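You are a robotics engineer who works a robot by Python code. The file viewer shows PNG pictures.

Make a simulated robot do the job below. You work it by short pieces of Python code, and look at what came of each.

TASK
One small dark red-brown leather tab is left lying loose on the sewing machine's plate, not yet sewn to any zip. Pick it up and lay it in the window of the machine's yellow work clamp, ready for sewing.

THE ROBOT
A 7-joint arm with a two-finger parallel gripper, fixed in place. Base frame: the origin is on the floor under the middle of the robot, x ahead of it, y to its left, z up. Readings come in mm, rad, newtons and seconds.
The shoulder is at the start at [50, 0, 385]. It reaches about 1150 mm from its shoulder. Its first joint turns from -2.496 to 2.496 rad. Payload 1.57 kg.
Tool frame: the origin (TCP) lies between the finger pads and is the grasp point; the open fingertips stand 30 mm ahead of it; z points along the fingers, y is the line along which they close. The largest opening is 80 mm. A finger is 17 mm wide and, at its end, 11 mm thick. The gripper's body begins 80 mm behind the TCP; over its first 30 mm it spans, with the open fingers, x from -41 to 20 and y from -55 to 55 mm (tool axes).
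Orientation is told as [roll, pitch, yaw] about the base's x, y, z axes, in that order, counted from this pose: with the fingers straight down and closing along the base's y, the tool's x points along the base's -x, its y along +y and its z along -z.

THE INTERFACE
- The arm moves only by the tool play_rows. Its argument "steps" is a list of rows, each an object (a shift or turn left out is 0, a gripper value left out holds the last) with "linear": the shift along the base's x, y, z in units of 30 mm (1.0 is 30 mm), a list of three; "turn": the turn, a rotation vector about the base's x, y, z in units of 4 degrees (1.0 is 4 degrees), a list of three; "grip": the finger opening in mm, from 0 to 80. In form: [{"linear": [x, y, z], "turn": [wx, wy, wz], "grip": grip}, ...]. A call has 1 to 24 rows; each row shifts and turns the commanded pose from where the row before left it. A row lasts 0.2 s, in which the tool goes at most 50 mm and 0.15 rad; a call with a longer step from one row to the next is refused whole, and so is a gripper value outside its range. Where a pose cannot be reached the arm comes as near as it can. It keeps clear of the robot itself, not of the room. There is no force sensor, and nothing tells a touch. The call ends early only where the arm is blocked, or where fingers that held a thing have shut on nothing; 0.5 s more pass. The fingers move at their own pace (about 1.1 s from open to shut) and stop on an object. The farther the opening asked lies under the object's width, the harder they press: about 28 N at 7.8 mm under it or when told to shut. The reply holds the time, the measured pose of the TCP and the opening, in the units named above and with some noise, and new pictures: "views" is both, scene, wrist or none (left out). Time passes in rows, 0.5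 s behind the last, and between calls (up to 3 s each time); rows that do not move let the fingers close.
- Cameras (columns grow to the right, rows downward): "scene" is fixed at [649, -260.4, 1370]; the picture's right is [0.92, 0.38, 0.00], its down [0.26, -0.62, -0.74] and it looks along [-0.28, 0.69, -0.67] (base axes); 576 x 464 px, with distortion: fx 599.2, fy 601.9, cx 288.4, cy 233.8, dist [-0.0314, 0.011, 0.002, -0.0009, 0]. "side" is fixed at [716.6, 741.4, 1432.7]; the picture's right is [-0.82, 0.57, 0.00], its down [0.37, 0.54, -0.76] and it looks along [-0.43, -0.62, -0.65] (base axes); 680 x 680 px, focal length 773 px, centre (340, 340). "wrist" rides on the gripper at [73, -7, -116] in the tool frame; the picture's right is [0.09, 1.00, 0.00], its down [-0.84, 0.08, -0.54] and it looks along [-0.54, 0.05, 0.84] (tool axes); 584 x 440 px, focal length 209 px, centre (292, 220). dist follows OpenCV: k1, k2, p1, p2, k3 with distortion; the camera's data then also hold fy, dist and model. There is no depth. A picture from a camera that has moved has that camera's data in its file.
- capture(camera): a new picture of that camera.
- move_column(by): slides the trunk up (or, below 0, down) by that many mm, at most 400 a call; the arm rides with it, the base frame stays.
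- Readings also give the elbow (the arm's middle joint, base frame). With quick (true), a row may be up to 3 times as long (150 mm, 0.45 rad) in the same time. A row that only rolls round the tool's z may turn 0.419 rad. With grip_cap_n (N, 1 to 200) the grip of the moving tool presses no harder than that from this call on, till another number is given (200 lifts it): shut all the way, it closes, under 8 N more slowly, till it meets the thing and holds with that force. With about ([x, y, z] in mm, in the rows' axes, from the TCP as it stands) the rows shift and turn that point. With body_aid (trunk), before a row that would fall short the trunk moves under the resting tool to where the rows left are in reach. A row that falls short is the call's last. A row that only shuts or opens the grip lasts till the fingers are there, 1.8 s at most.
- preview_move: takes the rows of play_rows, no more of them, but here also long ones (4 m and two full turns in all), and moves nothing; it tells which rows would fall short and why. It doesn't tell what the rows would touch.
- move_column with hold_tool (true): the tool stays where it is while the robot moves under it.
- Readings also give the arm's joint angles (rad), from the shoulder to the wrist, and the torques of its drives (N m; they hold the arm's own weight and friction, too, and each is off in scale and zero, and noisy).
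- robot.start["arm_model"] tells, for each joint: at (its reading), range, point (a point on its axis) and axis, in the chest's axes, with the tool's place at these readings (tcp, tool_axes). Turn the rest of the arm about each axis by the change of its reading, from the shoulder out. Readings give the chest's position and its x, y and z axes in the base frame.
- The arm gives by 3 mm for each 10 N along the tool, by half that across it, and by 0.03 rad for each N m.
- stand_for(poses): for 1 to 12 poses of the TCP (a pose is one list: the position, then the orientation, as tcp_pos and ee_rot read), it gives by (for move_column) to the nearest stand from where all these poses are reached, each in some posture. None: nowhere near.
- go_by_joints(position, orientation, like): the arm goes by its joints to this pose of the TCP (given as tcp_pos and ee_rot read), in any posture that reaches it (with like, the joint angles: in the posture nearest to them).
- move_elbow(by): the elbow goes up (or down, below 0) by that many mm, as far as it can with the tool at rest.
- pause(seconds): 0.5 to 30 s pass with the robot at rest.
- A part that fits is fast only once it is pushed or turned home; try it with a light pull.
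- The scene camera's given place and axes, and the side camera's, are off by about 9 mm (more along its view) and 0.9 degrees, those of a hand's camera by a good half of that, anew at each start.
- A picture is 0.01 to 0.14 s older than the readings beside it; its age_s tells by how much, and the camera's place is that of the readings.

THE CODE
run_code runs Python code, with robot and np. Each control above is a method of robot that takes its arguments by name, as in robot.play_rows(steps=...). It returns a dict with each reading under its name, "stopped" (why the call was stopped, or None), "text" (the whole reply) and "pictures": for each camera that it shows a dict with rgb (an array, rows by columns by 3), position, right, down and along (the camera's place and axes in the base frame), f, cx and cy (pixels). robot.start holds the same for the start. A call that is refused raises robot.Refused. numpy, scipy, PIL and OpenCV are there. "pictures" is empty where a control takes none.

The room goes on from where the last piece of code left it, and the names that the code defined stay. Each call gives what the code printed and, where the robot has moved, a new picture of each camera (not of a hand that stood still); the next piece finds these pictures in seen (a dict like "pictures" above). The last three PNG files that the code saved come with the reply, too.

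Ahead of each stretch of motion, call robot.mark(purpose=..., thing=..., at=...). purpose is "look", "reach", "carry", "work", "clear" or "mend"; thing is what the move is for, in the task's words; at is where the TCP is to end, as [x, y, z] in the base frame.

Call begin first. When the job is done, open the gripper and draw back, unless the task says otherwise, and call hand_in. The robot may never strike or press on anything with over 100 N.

Request:
begin()

```text
The code runs in /workdir/runs/start0.
time: 0.0
tcp_pos: [160.1, 472.6, 736.7]
ee_rot: [-0.002, 0.0, 0.0]
gripper_width: 79.9
joint angles: [-1.721, 0.11, 0.18, 0.18, -0.384, 0.681, 1.419]
joint torques: [-0.28, -16.08, -3.45, -2.61, 0.09, 0.16, 0.08]
elbow: [122.4, 235.0, 962.2]
trunk travel left (down, up): [-105.0, 105.0]
chest position: [0.1, 1.9, 469.0]
chest axes: [[1.0, 0.0, 0.0001], [0.0, 1.0, -0.003], [-0.0001, 0.003, 1.0]]
at 0 s; pictures: scene, wrist, side
```

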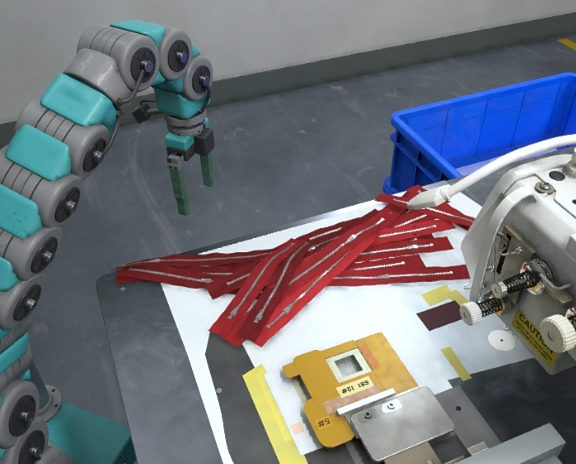

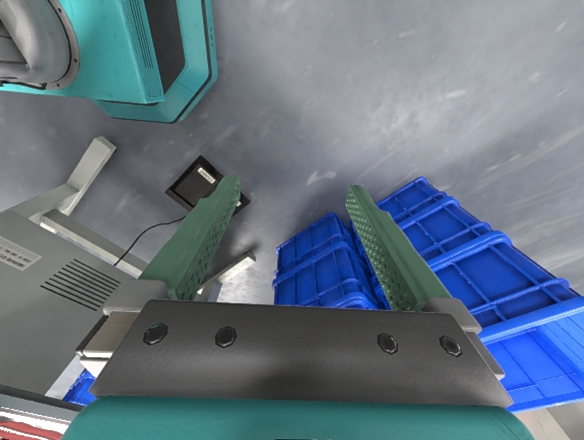

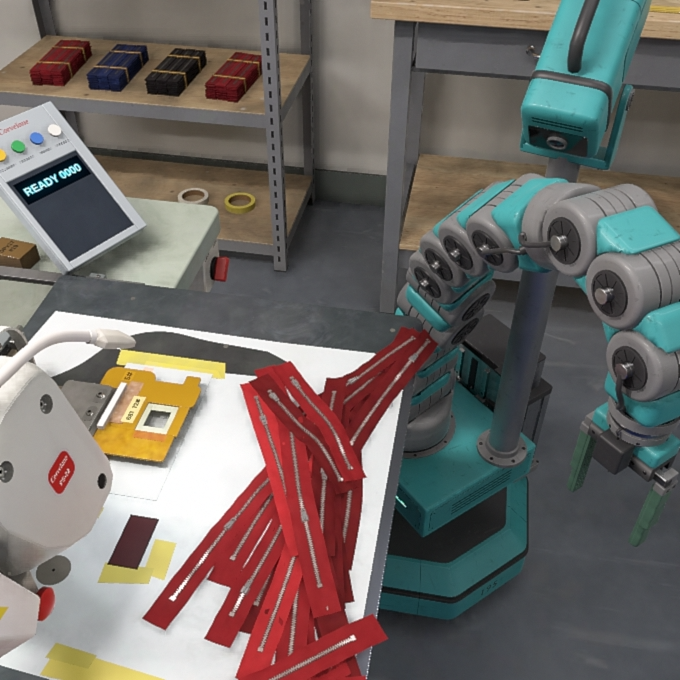

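```python
import numpy as np, cv2
from PIL import Image
S=robot.start
print(S.keys())
print(S['text'])
print(S['arm_model'])
for k,v in S['pictures'].items():
    print(k,{a:(b if a!='rgb' else b.shape) for a,b in v.items()})
def crop(p,box,s,name):
    im=Image.fromarray(p['rgb']).crop(box)
    im=im.resize((im.width*s,im.height*s),Image.BICUBIC); im.save(name)
P=S['pictures']
crop(P['scene'],(270,260,530,464),5,'a.png')
crop(P['side'],(30,340,250,600),5,'b.png')
```

```text
dict_keys(['stopped', 'text', 'time', 'tcp_pos', 'ee_rot', 'gripper_width', 'joint angles', 'joint torques', 'elbow', 'trunk travel left (down, up)', 'chest position', 'chest axes', 'pictures', 'arm_model'])
time: 0.0
tcp_pos: [160.1, 472.6, 736.7]
ee_rot: [-0.002, 0.0, 0.0]
gripper_width: 79.9
joint angles: [-1.721, 0.11, 0.18, 0.18, -0.384, 0.681, 1.419]
joint torques: [-0.28, -16.08, -3.45, -2.61, 0.09, 0.16, 0.08]
elbow: [122.4, 235.0, 962.2]
trunk travel left (down, up): [-105.0, 105.0]
chest position: [0.1, 1.9, 469.0]
chest axes: [[1.0, 0.0, 0.0001], [0.0, 1.0, -0.003], [-0.0001, 0.003, 1.0]]
{'at': [-1.72159, 0.11013, 0.18029, 0.17925, -0.38327, 0.68015, 1.41913], 'range': [[-2.46091, 2.46091], [-0.41888, 0.64577], [-0.62832, 0.62832], [-0.29671, 0.64577], [-2.86234, 2.86234], [-0.68068, 0.68068], [-3.00197, 3.00197]], 'point': [[50.1, -1.2, -84.7], [46.5, 21.5, 142.1], [52.4, 68.8, 277.3], [124.2, 234.3, 494.2], [133.9, 297.6, 527.0], [159.9, 467.8, 485.4], [159.9, 468.1, 425.4]], 'axis': [[-0.0001, 0.003, -1.0], [-2.966, -0.4504, -0.0009], [-0.2841, 1.8723, -0.6432], [-3.769, -0.1135, 1.3347], [0.1352, 0.8794, 0.4564], [-2.9654, 0.4541, 0.0031], [-0.0004, 0.0045, -1.0]], 'slides': [False, False, False, False, False, False, False], 'tcp': [159.9, 468.8, 270.4], 'tool_axes': [[-1.0, 0.0003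, 0.0004], [0.0003, 1.0, 0.0045], [-0.0004, 0.0045, -1.0]]}
scene {'position': array([ 649. , -260.4, 1370. ]), 'right': array([0.924 , 0.3825, 0.    ]), 'down': array([ 0.256 , -0.6184, -0.743 ]), 'along': array([-0.2842,  0.6865, -0.6693]), 'f': 599.2, 'cx': 288.4, 'cy': 233.8, 'fy': 601.9, 'dist': array([-0.0314,  0.011 ,  0.002 , -0.0009,  0.    ]), 'model': 'radial', 'age_s': 0.084, 'rgb': (464, 576, 3)}
wrist {'position': array([ 86.2, 466.2, 852.8]), 'right': array([-0.0919,  0.9958, -0.002 ]), 'down': array([0.8366, 0.0782, 0.5423]), 'along': array([ 0.5402,  0.0482, -0.8402]), 'f': 208.6, 'cx': 292.0, 'cy': 220.0, 'age_s': 0.05, 'rgb': (440, 584, 3)}
side {'position': array([ 716.6,  741.4, 1432.7]), 'right': array([-0.8241,  0.5664,  0.    ]), 'down': array([ 0.37  ,  0.5383, -0.7572]), 'along': array([-0.4288, -0.624 , -0.6532]), 'f': 773.0, 'cx': 340.0, 'cy': 340.0, 'age_s': 0.091, 'rgb': (680, 680, 3)}
at 0 s; pictures: a.png, b.png
```

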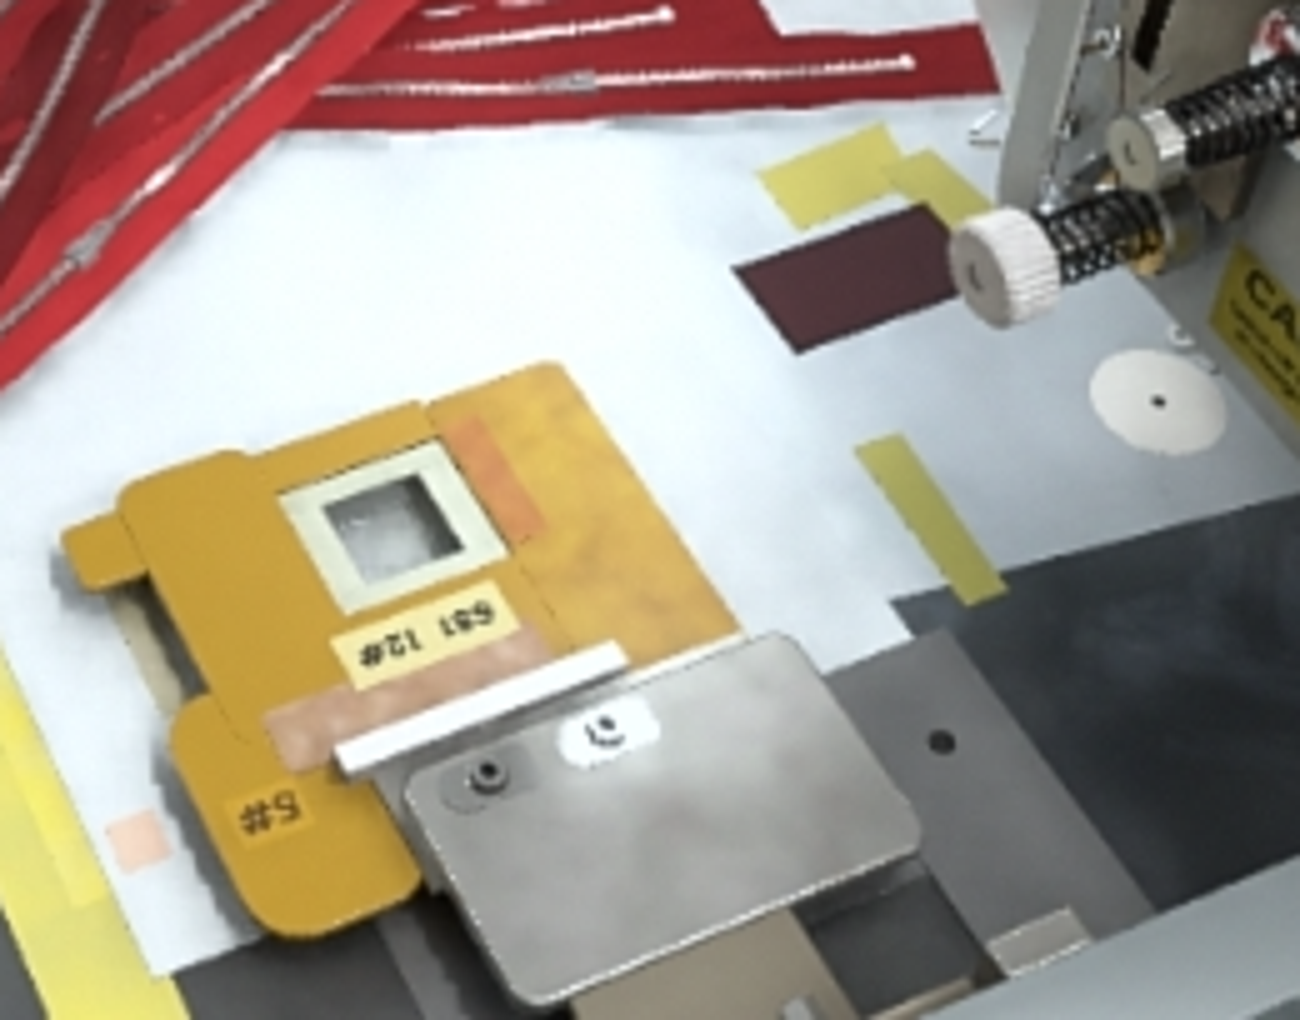

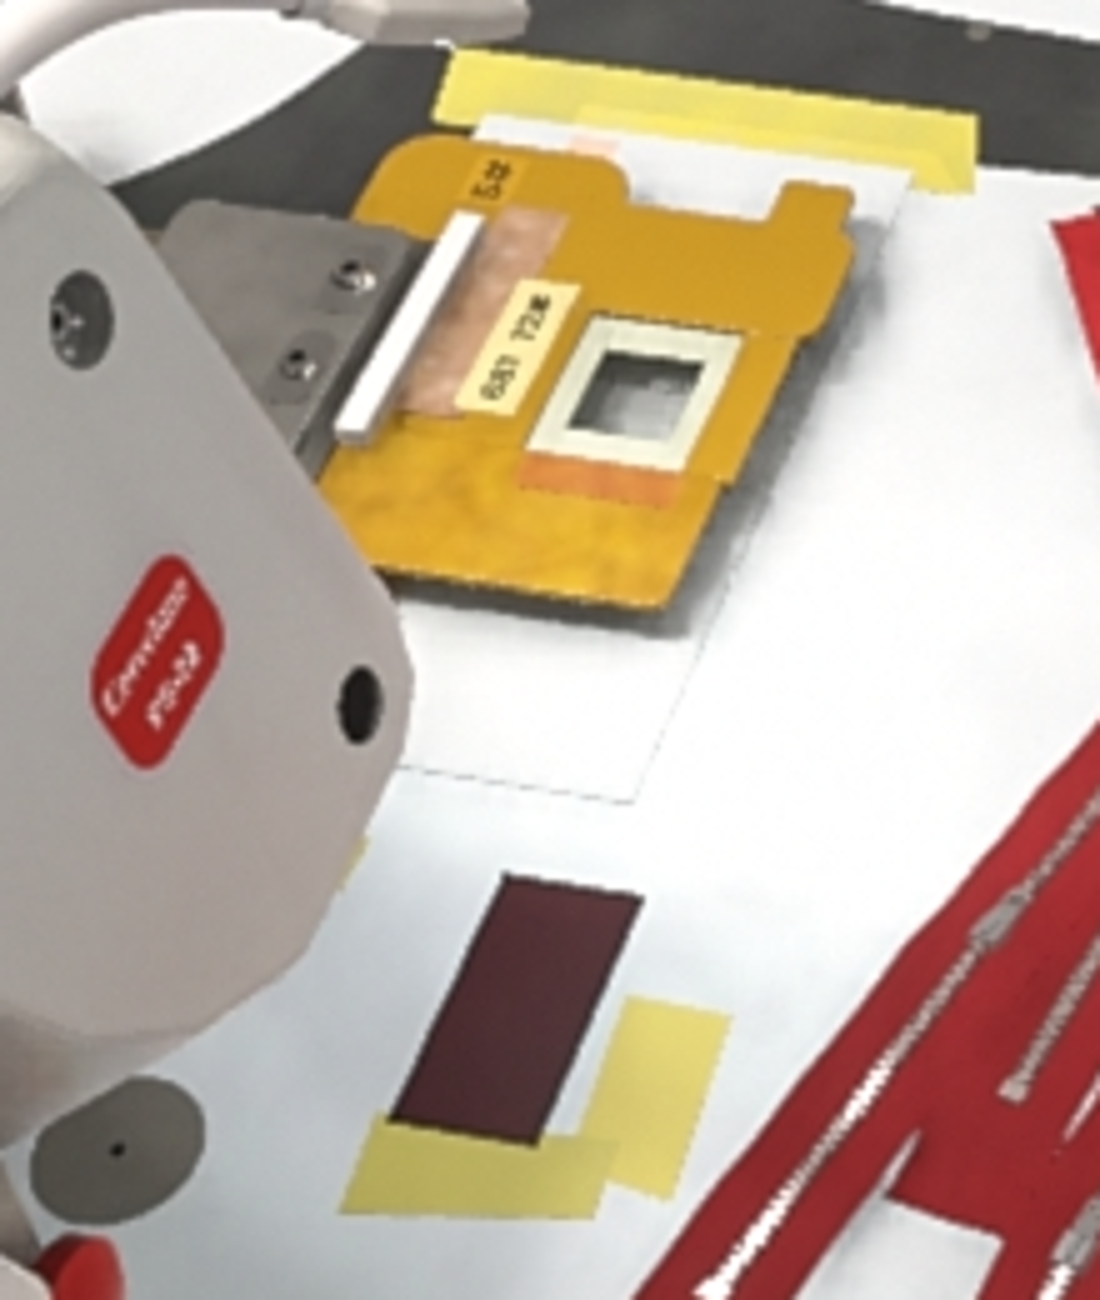

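```python
def ray(p,uv):
    u,v=uv
    if 'dist' in p and p['dist'] is not None:
        K=np.array([[p['f'],0,p['cx']],[0,p.get('fy',p['f']),p['cy']],[0,0,1]])
        x,y=cv2.undistortPoints(np.array([[[u,v]]],float),K,np.array(p['dist']))[0,0]
    else:
        x=(u-p['cx'])/p['f']; y=(v-p['cy'])/p['f']
    d=np.array(p['along'])+x*np.array(p['right'])+y*np.array(p['down'])
    return np.array(p['position'],float),d/np.linalg.norm(d)
def proj(p,X):
    d=np.array(X,float)-p['position']
    z=d@p['along'];x=d@p['right']/z;y=d@p['down']/z
    if 'dist' in p:
        k1,k2,p1,p2,k3=p['dist'];r2=x*x+y*y;g=1+k1*r2+k2*r2*r2+k3*r2**3
        x,y=x*g+2*p1*x*y+p2*(r2+2*x*x),y*g+p1*(r2+2*y*y)+2*p2*x*y
    return np.array([p['cx']+p['f']*x,p['cy']+p.get('fy',p['f'])*y])
def tri(*rs):
    A=np.zeros((3,3));b=np.zeros(3)
    for o,d in rs:
        M=np.eye(3)-np.outer(d,d);A+=M;b+=M@o
    X=np.linalg.solve(A,b)
    return X,[np.linalg.norm(np.cross(X-o,d)) for o,d in rs]
def onz(p,uv,z):
    o,d=ray(p,uv);return o+d*(z-o[2])/d[2]
sc=lambda u,v:(270+u/5-.5,260+v/5-.5)
sd=lambda u,v:(30+u/5-.5,340+v/5-.5)
pairs={'tabA':((735,268),(643,897)),'tabB':((797,353),(505,873)),'tabC':((922,202),(537,1145)),
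'wo1':((277,492),(745,334)),'wo2':((437,438),(685,470)),'wo3':((510,555),(527,449)),'wo4':((345,615),(590,312)),
'wi1':((322,503),(706,363)),'wi2':((418,472),(669,442)),'wi3':((466,551),(565,428)),'wi4':((367,586),(607,349)),
'hole':((1158,401),(118,1149)),'yA':((757,174),(732,1015)),'yB':((803,230),(628,996)),'yC':((884,123),(672,1199)),
'clampcorner':((553,360),(665,607)),'pink':((138,840),(592,150))}
np.set_printoptions(precision=1,suppress=True)
T={}
for k,(a,b) in pairs.items():
    X,e=tri(ray(P['scene'],sc(*a)),ray(P['side'],sd(*b)));T[k]=X;print(k,X,np.array(e))
for k in P: 
    Image.fromarray(P[k]['rgb']).resize((P[k]['rgb'].shape[1]*2,P[k]['rgb'].shape[0]*2),Image.BICUBIC).save(k+'.png')
```

```text
tabA [605.8 254.8 795.4] [3.9 3.9]
tabB [626.1 233.8 795.5] [4. 4.]
tabC [645.4 295.  794.8] [3.6 3.6]
wo1 [525.5 137.6 809.1] [4. 4.]
wo2 [554.2 166.7 808.2] [4.4 4.4]
wo3 [579.6 141.6 808.5] [4. 4.]
wo4 [551.1 111.9 809.7] [3.6 3.6]
wi1 [536.  139.5 807.8] [3.8 3.8]
wi2 [553.1 156.4 807.4] [4.2 4.2]
wi3 [570.  139.6 807.5] [4. 4.]
wi4 [552.4 122.5 807.4] [4. 4.]
hole [710.5 251.7 795.9] [3.5 3.5]
yA [603.2 289.2 794.2] [4.2 4.2]
yB [618.3 274.2 794.9] [4.4 4.4]
yC [630.  319.6 794.2] [4.4 4.4]
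clampcorner [573.3 199.2 807.8] [3.8 3.8]
pink [526.1  50.4 798.5] [4.5 4.5]
at 0 s; pictures: scene.png, wrist.png, side.png
```

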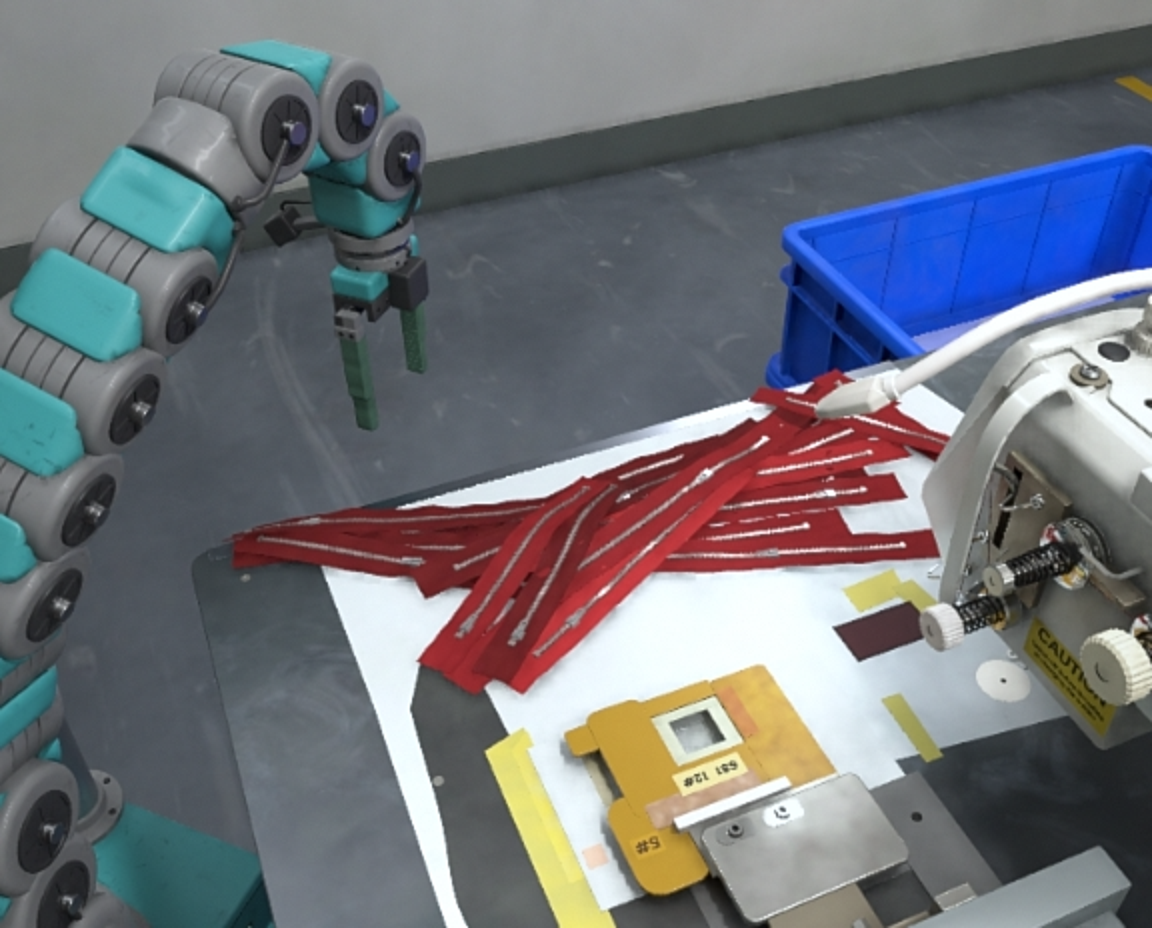

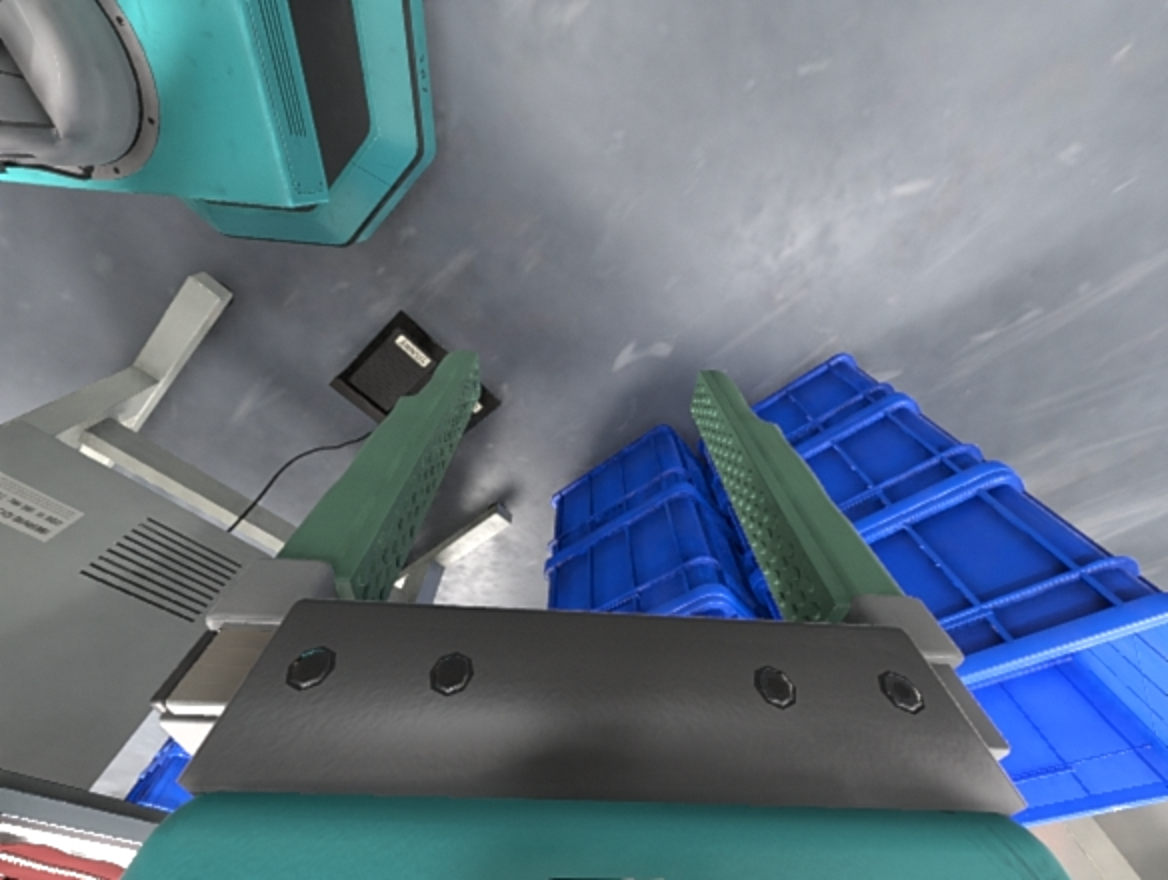

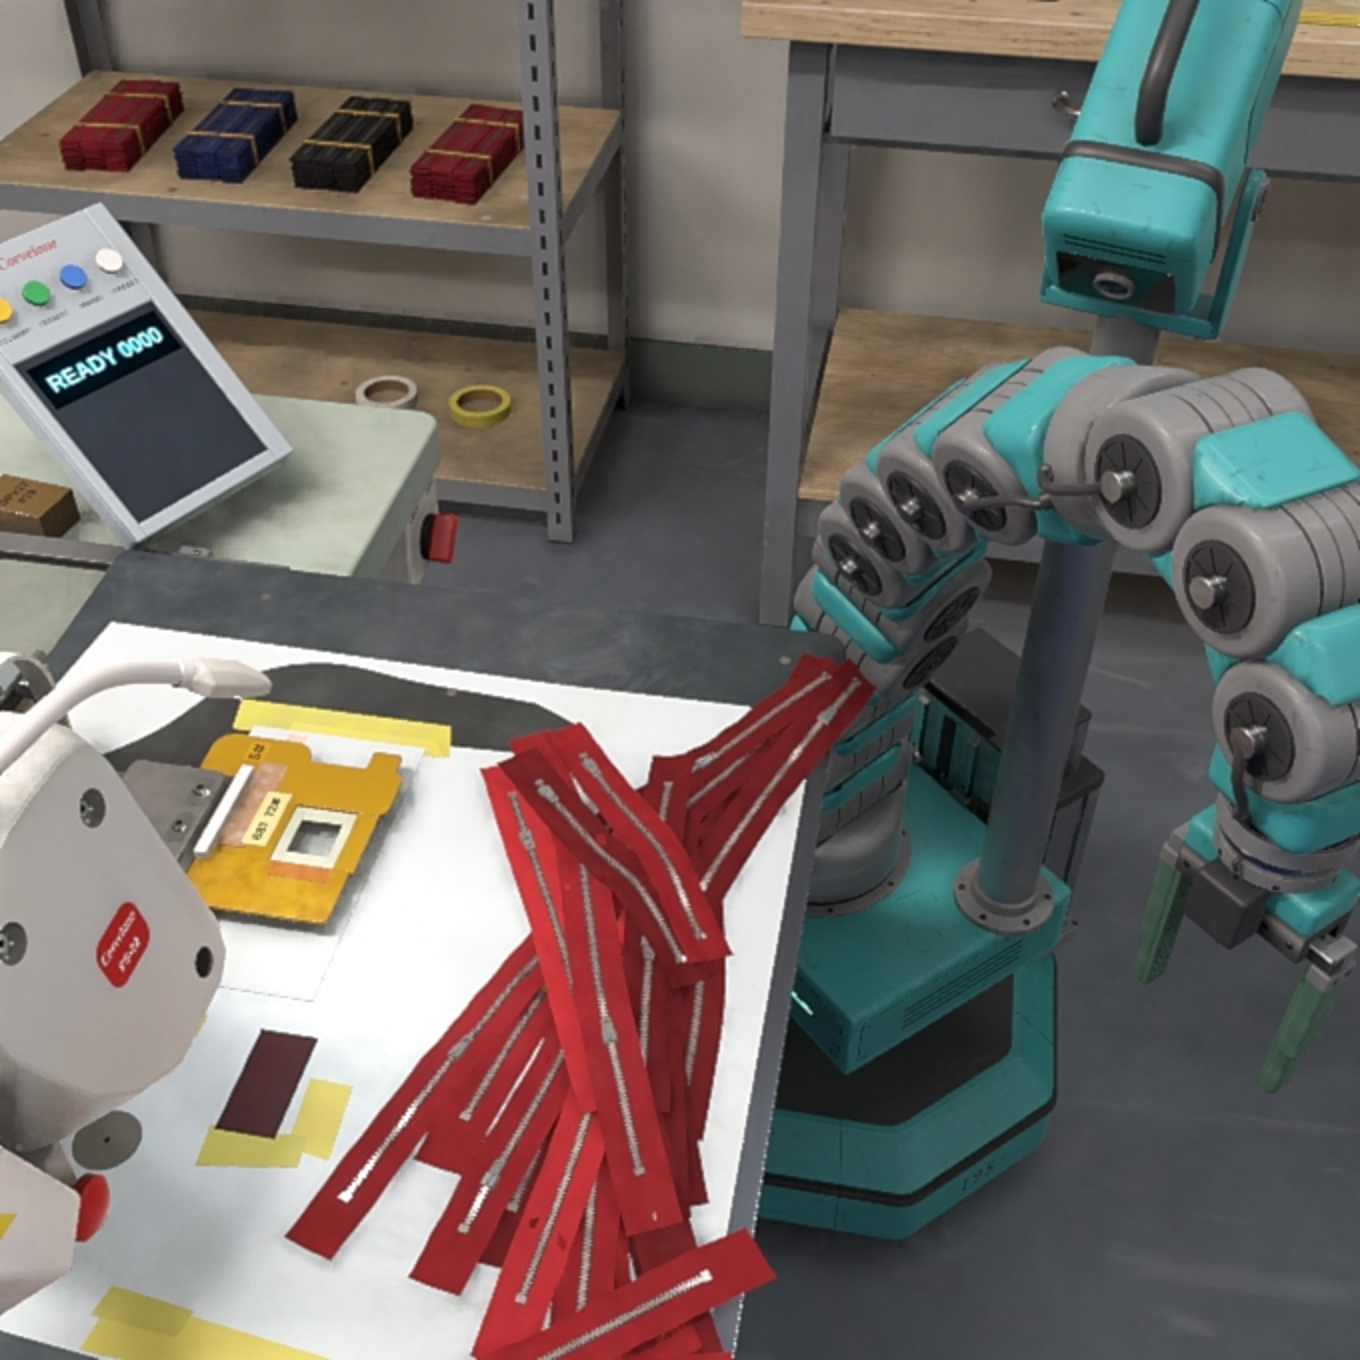

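```python
def avg(cam,n=6):
    ps=[robot.capture(camera=cam) for _ in range(n)]
    p=dict(ps[-1]['pictures'][cam]); p['rgb']=np.mean([q['pictures'][cam]['rgb'].astype(float) for q in ps],0).round().astype(np.uint8)
    return p,ps[-1]
A0={}
for c in ['scene','side','wrist']:
    A0[c],r=avg(c)
print(r['text'])
crop(A0['scene'],(390,120,576,390),5,'a.png')
crop(A0['side'],(0,310,190,680),4,'b.png')
crop(A0['scene'],(110,60,240,230),7,'c.png')
```

```text
taken
at 0 s; pictures: a.png, b.png, c.png
```

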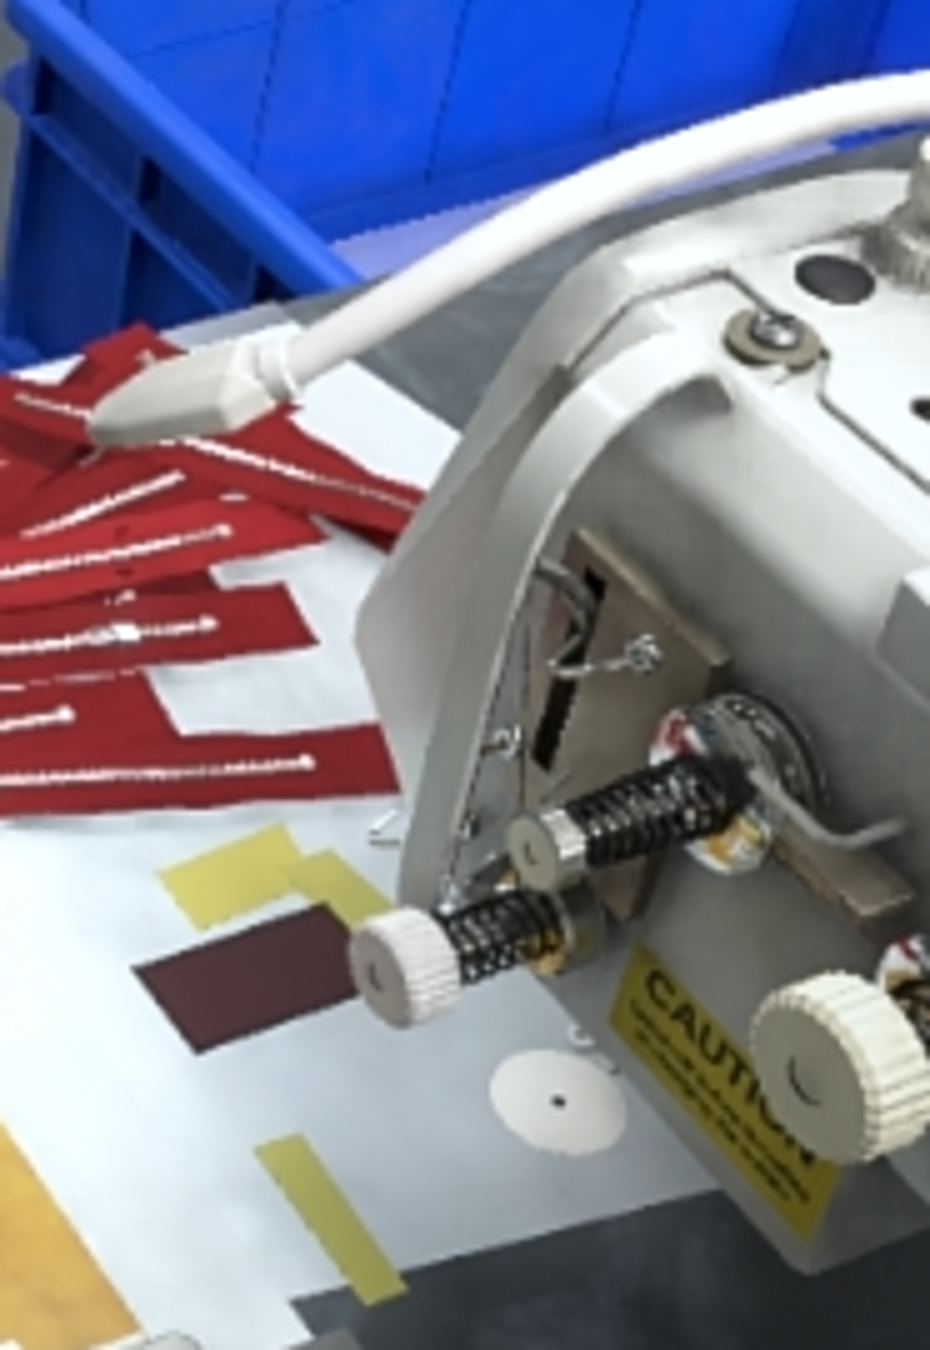

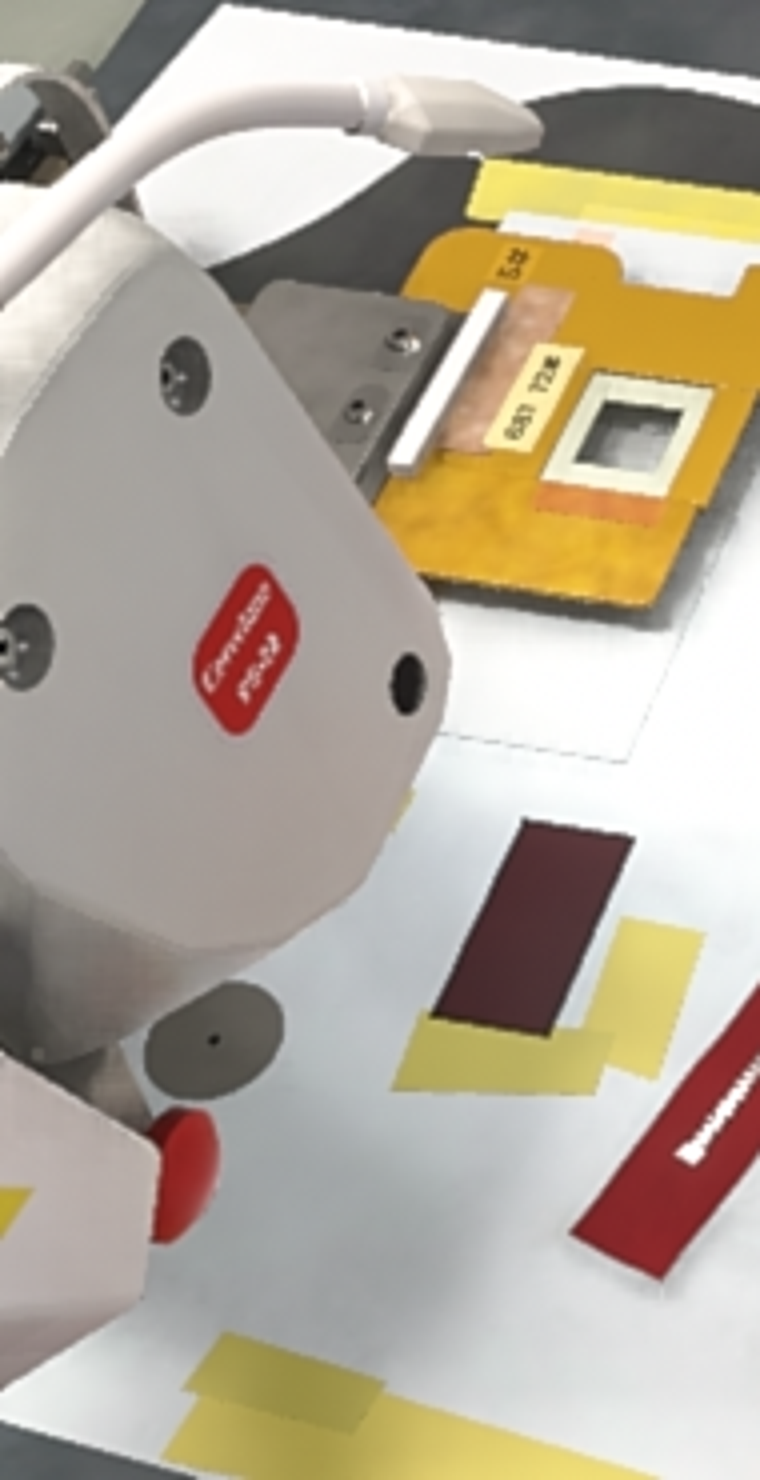

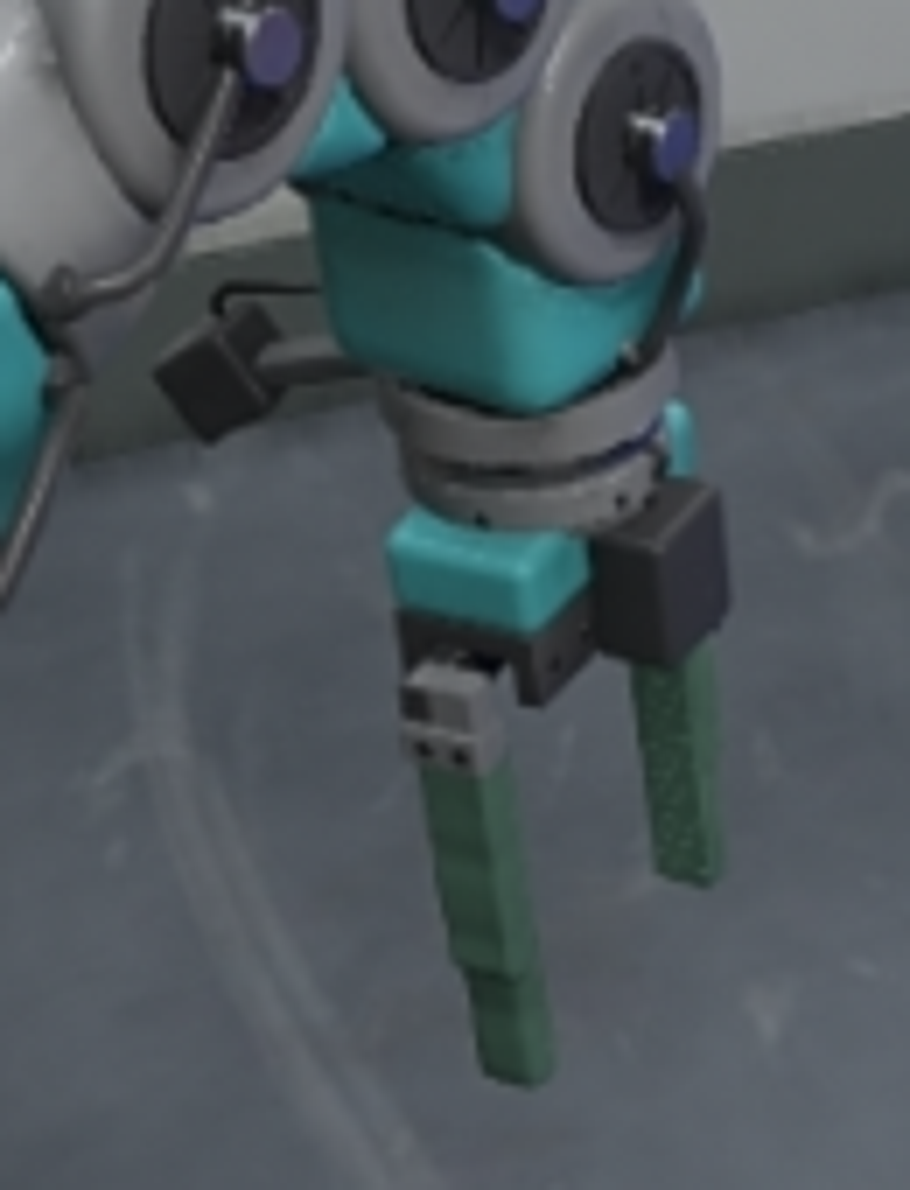

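```python
sc2=lambda u,v:(390+u/5-.5,120+v/5-.5)
sd2=lambda u,v:(0+u/4-.5,310+v/4-.5)
U=np.array([1,1,0])/2**.5;V=np.array([-1,1,0])/2**.5
tabc=(T['tabB']+T['tabC'])/2
def m(X): d=X-tabc; return np.array([d@U,d@V,d[2]])
for k,(a,b) in {'lamptip':((92,425),(540,132)),'lampneck':((275,368),(368,107)),'headnose':((357,630),(450,680))}.items():
    X,e=tri(ray(P['scene'],sc2(*a)),ray(P['side'],sd2(*b)));T[k]=X;print(k,X,np.array(e))
print(tabc)
for k in T: print(k,m(T[k]))
print('rays')
for k,a in {'knob':(375,970),'knob2':(530,853),'nose':(357,630),'guardbottom':(415,900),'guardtop':(660,345),'headtop':(610,260),'bigknob':(805,1078),'caution_bl':(610,1020),'corner':(808,1272),'hook':(372,838)}.items():
    print(k,[m(onz(P['scene'],sc2(*a),z)) for z in (870,900,950,1000,1050,1100)])
for k,a in {'nose':(450,680),'n2':(370,880),'n3':(240,950),'top':(200,270),'red':(200,1175),'screw':(185,375)}.items():
    print('side',k,[m(onz(P['side'],sd2(*a),z)) for z in (870,900,950,1000,1050,1100)])
crop(A0['side'],(550,380,680,560),7,'a.png')
crop(A0['scene'],(315,335,385,395),16,'b.png')
crop(A0['side'],(125,390,195,450),16,'c.png')
```

```text
lamptip [578.5 218.6 988.6] [3. 3.]
lampneck [ 611.9  218.8 1012.6] [2.4 2.4]
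headnose [638.7 276.1 903. ] [1.9 1.9]
[635.7 264.4 795.2]
tabA [-28.   14.4   0.2]
tabB [-28.4 -14.8   0.4]
tabC [28.4 14.8 -0.4]
wo1 [-167.6  -11.7   13.9]
wo2 [-126.7  -11.4   13. ]
wo3 [-126.5  -47.1   13.3]
wo4 [-167.7  -48.    14.5]
wi1 [-158.8  -17.7   12.6]
wi2 [-134.8  -17.9   12.2]
wi3 [-134.7  -41.7   12.3]
wi4 [-159.2  -41.4   12.2]
hole [ 43.9 -61.8   0.8]
yA [-5.5 40.6 -1. ]
yB [-5.4 19.3 -0.3]
yC [35.  43.1 -0.9]
clampcorner [-90.2  -1.9  12.6]
pink [-228.9  -73.8    3.4]
lamptip [-72.9   8.1 193.4]
lampneck [-49.1 -15.4 217.5]
headnose [ 10.4   6.2 107.9]
rays
knob [array([-21.2, -60.4,  74.8]), array([-41.6, -79.6, 104.8]), array([ -75.7, -111.6,  154.8]), array([-109.7, -143.6,  204.8]), array([-143.8, -175.6,  254.8]), array([-177.8, -207.6,  304.8])]
knob2 [array([ 31.6, -45.1,  74.8]), array([  8. , -65.2, 104.8]), array([-31.3, -98.8, 154.8]), array([ -70.7, -132.3,  204.8]), array([-110. , -165.8,  254.8]), array([-149.3, -199.4,  304.8])]
nose [array([37.9, 31.9, 74.8]), array([ 13.9,   7.2, 104.8]), array([-26.1, -34.1, 154.8]), array([-66. , -75.3, 204.8]), array([-106. , -116.5,  254.8]), array([-145.9, -157.8,  304.8])]
guardbottom [array([ -1.1, -46.9,  74.8]), array([-22.7, -66.9, 104.8]), array([ -58.8, -100.2,  154.8]), array([ -94.8, -133.6,  204.8]), array([-130.9, -166.9,  254.8]), array([-167. , -200.3,  304.8])]
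guardtop [array([181.3,  95.6,  74.8]), array([148.7,  67.1, 104.8]), array([ 94.4,  19.5, 154.8]), array([ 40.1, -28.1, 204.8]), array([-14.2, -75.7, 254.8]), array([ -68.5, -123.4,  304.8])]
headtop [array([193.7, 132.9,  74.8]), array([160.3, 102.1, 104.8]), array([104.8,  50.8, 154.8]), array([ 49.3,  -0.6, 204.8]), array([ -6.3, -51.9, 254.8]), array([ -61.8, -103.2,  304.8])]
bigknob [array([  46. , -120.5,   74.8]), array([  21.5, -136.1,  104.8]), array([ -19.2, -162.1,  154.8]), array([ -60. , -188.1,  204.8]), array([-100.8, -214.1,  254.8]), array([-141.5, -240.1,  304.8])]
caution_bl [array([ 17.6, -91.7,  74.8]), array([  -5.2, -109. ,  104.8]), array([ -43.1, -137.9,  154.8]), array([ -81. , -166.8,  204.8]), array([-118.9, -195.6,  254.8]), array([-156.9, -224.5,  304.8])]
corner [array([  13.5, -159.5,   74.8]), array([  -9. , -172.7,  104.8]), array([ -46.6, -194.8,  154.8]), array([ -84.1, -216.9,  204.8]), array([-121.6, -239. ,  254.8]), array([-159.1, -261.1,  304.8])]
hook [array([  1. , -27.4,  74.8]), array([-20.8, -48.6, 104.8]), array([-57.1, -83.9, 154.8]), array([ -93.3, -119.2,  204.8]), array([-129.6, -154.5,  254.8]), array([-165.9, -189.8,  304.8])]
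side nose [array([-15. ,  -9.5,  74.8]), array([  6.8,   5.9, 104.8]), array([ 43.2,  31.7, 154.8]), array([ 79.6,  57.4, 204.8]), array([116. ,  83.1, 254.8]), array([152.4, 108.9, 304.8])]
side n2 [array([39.9, -4.5, 74.8]), array([ 58.8,  10.7, 104.8]), array([ 90.3,  36. , 154.8]), array([121.8,  61.3, 204.8]), array([153.3,  86.6, 254.8]), array([184.8, 111.8, 304.8])]
side n3 [array([ 61.6, -24.2,  74.8]), array([ 79.4,  -8. , 104.8]), array([108.9,  19.1, 154.8]), array([138.5,  46.1, 204.8]), array([168.1,  73.2, 254.8]), array([197.7, 100.2, 304.8])]
side top [array([-132.1, -129.4,   74.8]), array([-104.1, -107.6,  104.8]), array([-57.3, -71.2, 154.8]), array([-10.5, -34.8, 204.8]), array([ 36.3,   1.6, 254.8]), array([ 83.1,  38. , 304.8])]
side red [array([112.1,  -8.3,  74.8]), array([127.1,   7.1, 104.8]), array([152.2,  32.7, 154.8]), array([177.3,  58.3, 204.8]), array([202.4,  84. , 254.8]), array([227.5, 109.6, 304.8])]
side screw [array([ -95.3, -115.3,   74.8]), array([-69.2, -94.2, 104.8]), array([-25.7, -59.1, 154.8]), array([ 17.8, -23.9, 204.8]), array([ 61.3,  11.2, 254.8]), array([104.9,  46.3, 304.8])]
at 0 s; pictures: a.png, b.png, c.png
```

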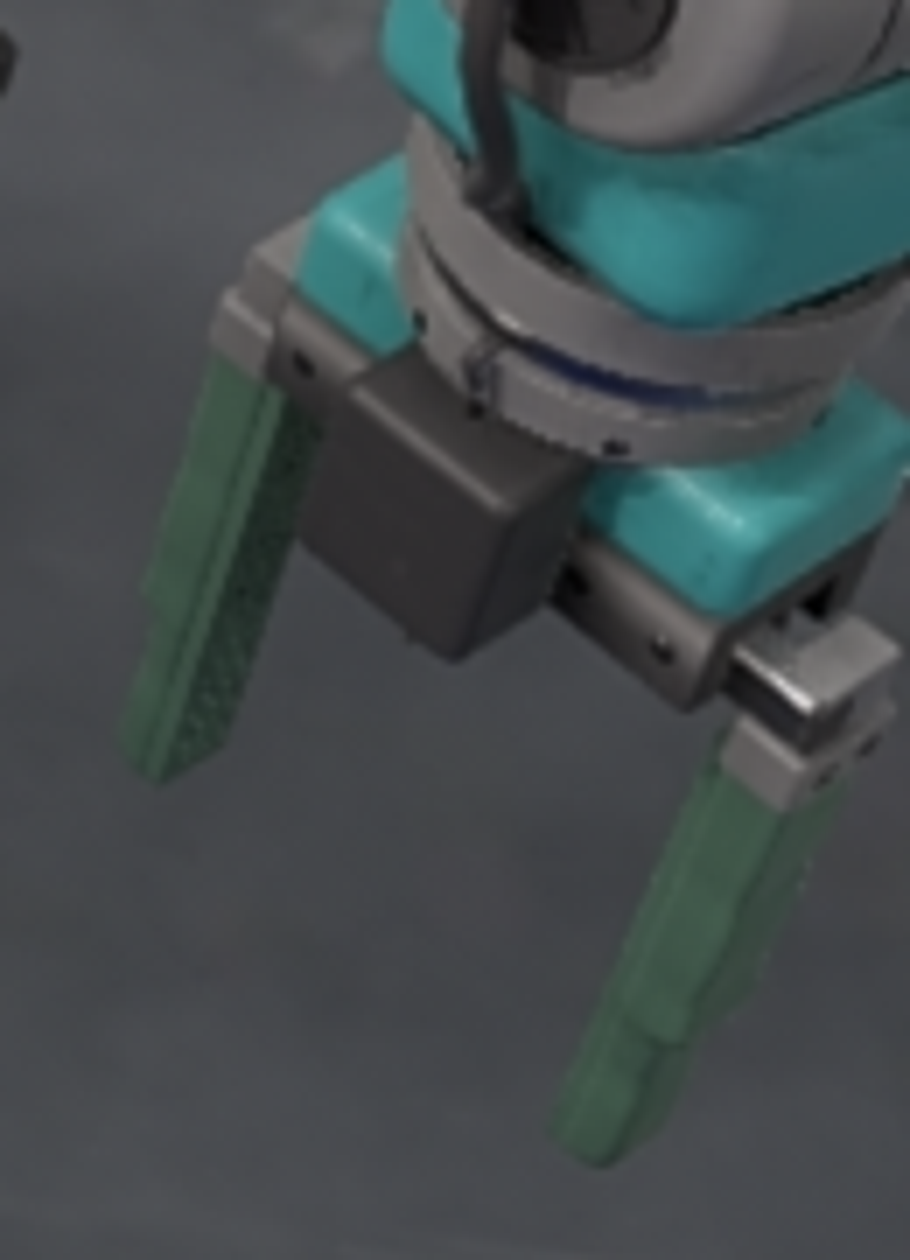

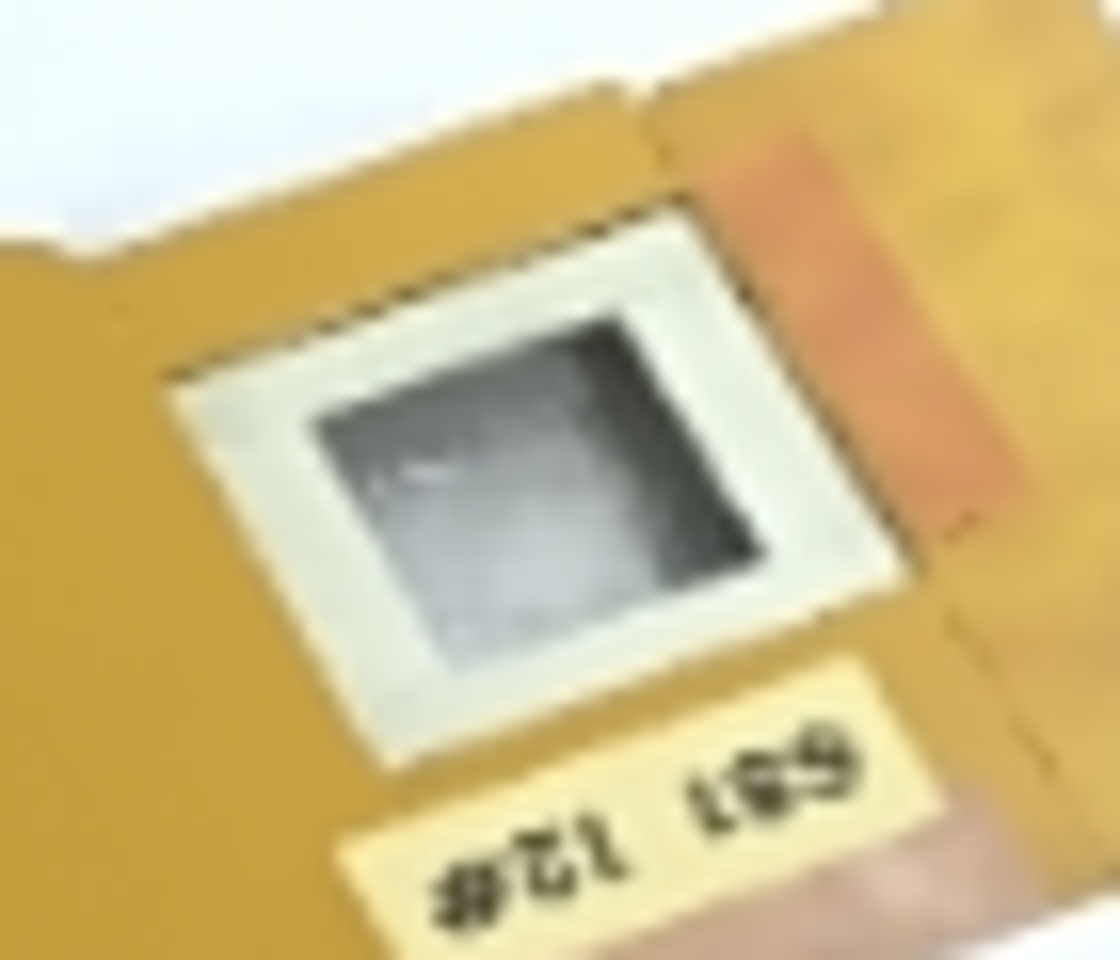

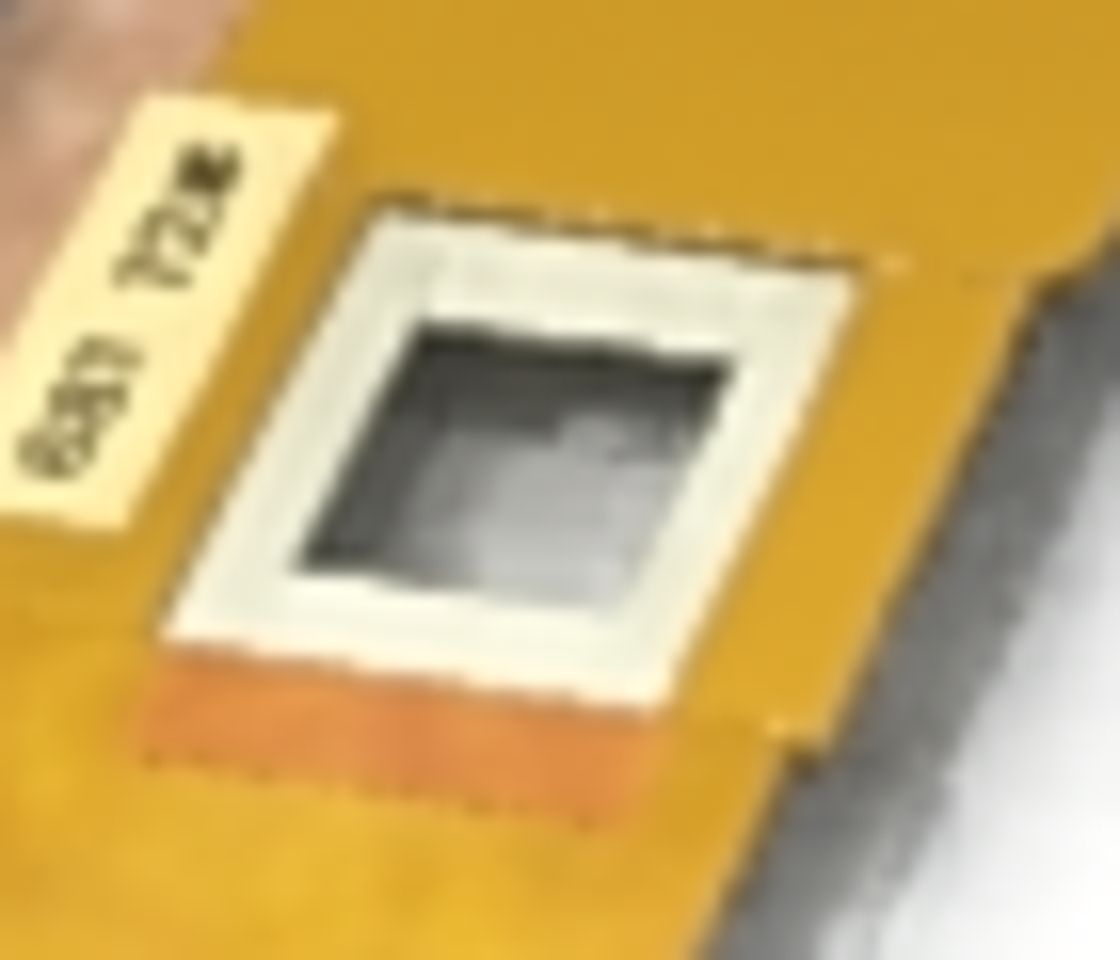

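```python
from scipy.spatial.transform import Rotation as Rot, Slerp
from PIL import ImageDraw
R0=np.diag([-1.,1,-1])
def Rm(e): return Rot.from_euler('xyz',e).as_matrix()@R0
def tips(pos,e,w):
    R=Rm(e);out=[]
    for s in (-1,1):
        out.append([np.array(pos)+R@np.array([x,s*(w/2+y),30]) for x,y in((-8.5,0),(8.5,0),(8.5,11),(-8.5,11))])
    return out
def over(p,box,s,name,polys=(),pts=()):
    im=Image.fromarray(p['rgb']).crop(box);im=im.resize((im.width*s,im.height*s),Image.BICUBIC);d=ImageDraw.Draw(im)
    f=lambda X:tuple((proj(p,X)+.5-np.array(box[:2]))*s)
    for pl in polys: d.line([f(X) for X in list(pl)+[pl[0]]],fill=(255,0,255),width=1)
    for X in pts:
        a,b=f(X);d.ellipse((a-3,b-3,a+3,b+3),outline=(0,0,255))
    im.save(name)
tp=tips(S['tcp_pos'],S['ee_rot'],80)
over(A0['scene'],(160,150,230,230),12,'a.png',tp)
over(A0['side'],(555,460,670,560),10,'b.png',tp)
over(A0['wrist'],(190,150,400,240),6,'c.png',tp)
for uv in [(410,320),(400,400),(365,680),(60,280),(300,305)]: 
    X=onz(P['side'],uv,795);print(X,m(X))
for uv in [(97,282),(135,464),(300,220)]: 
    X=onz(P['scene'],uv,795);print(X,m(X))
wc=np.mean([T['wi%d'%i] for i in (1,2,3,4)],0);print(wc)
for th in (35,40,45):
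    e=[0,-np.radians(th),np.pi/4];z=Rm(e)[:,2]
    g=tabc-10*U-30*z+[0,0,5]; pl=wc-10*U-30*z+[0,0,5]
    print(th,g,pl,robot.stand_for(poses=[list(g)+e,list(pl)+e,list(pl+[0,0,60])+e])['text'])
    rv=Rot.from_matrix(Rm(e)@Rm(S['ee_rot']).T).as_rotvec()
    pre=pl+[0,0,60]
    rows=[{'linear':list((pre-S['tcp_pos'])/30),'turn':list(np.degrees(rv)/4)},{'linear':list((g-pre)/30)},{'linear':list((pl-g)/30)}]
    print(robot.preview_move(steps=rows)['text'])
```

```text
[200.3 151.  795. ] [-388.1  227.7   -0.2]
[301.  259.3 795. ] [-240.3  233.1   -0.2]
[527.3 502.9 795. ] [ 92.  245.3  -0.2]
[ 546. -193.  795.] [-386.8 -259.9   -0.2]
[301.5  43.1 795. ] [-392.8   79.9   -0.2]
[207.6 145.6 795. ] [-386.8  218.8   -0.2]
[393.9 -48.9 795. ] [-392.5  -50.5   -0.2]
[409.1 363.8 795. ] [-90.  230.6  -0.2]
[552.9 139.5 807.5]
35 [616.5 245.1 824.8] [533.7 120.3 837.1] by: 100.0
every row is in reach
40 [615.  243.7 823.2] [532.2 118.8 835.5] by: 100.0
every row is in reach
45 [613.7 242.3 821.4] [530.8 117.4 833.7] by: 100.0
every row is in reach
at 0 s; pictures: scene, wrist, side, a.png, b.png, c.png
```

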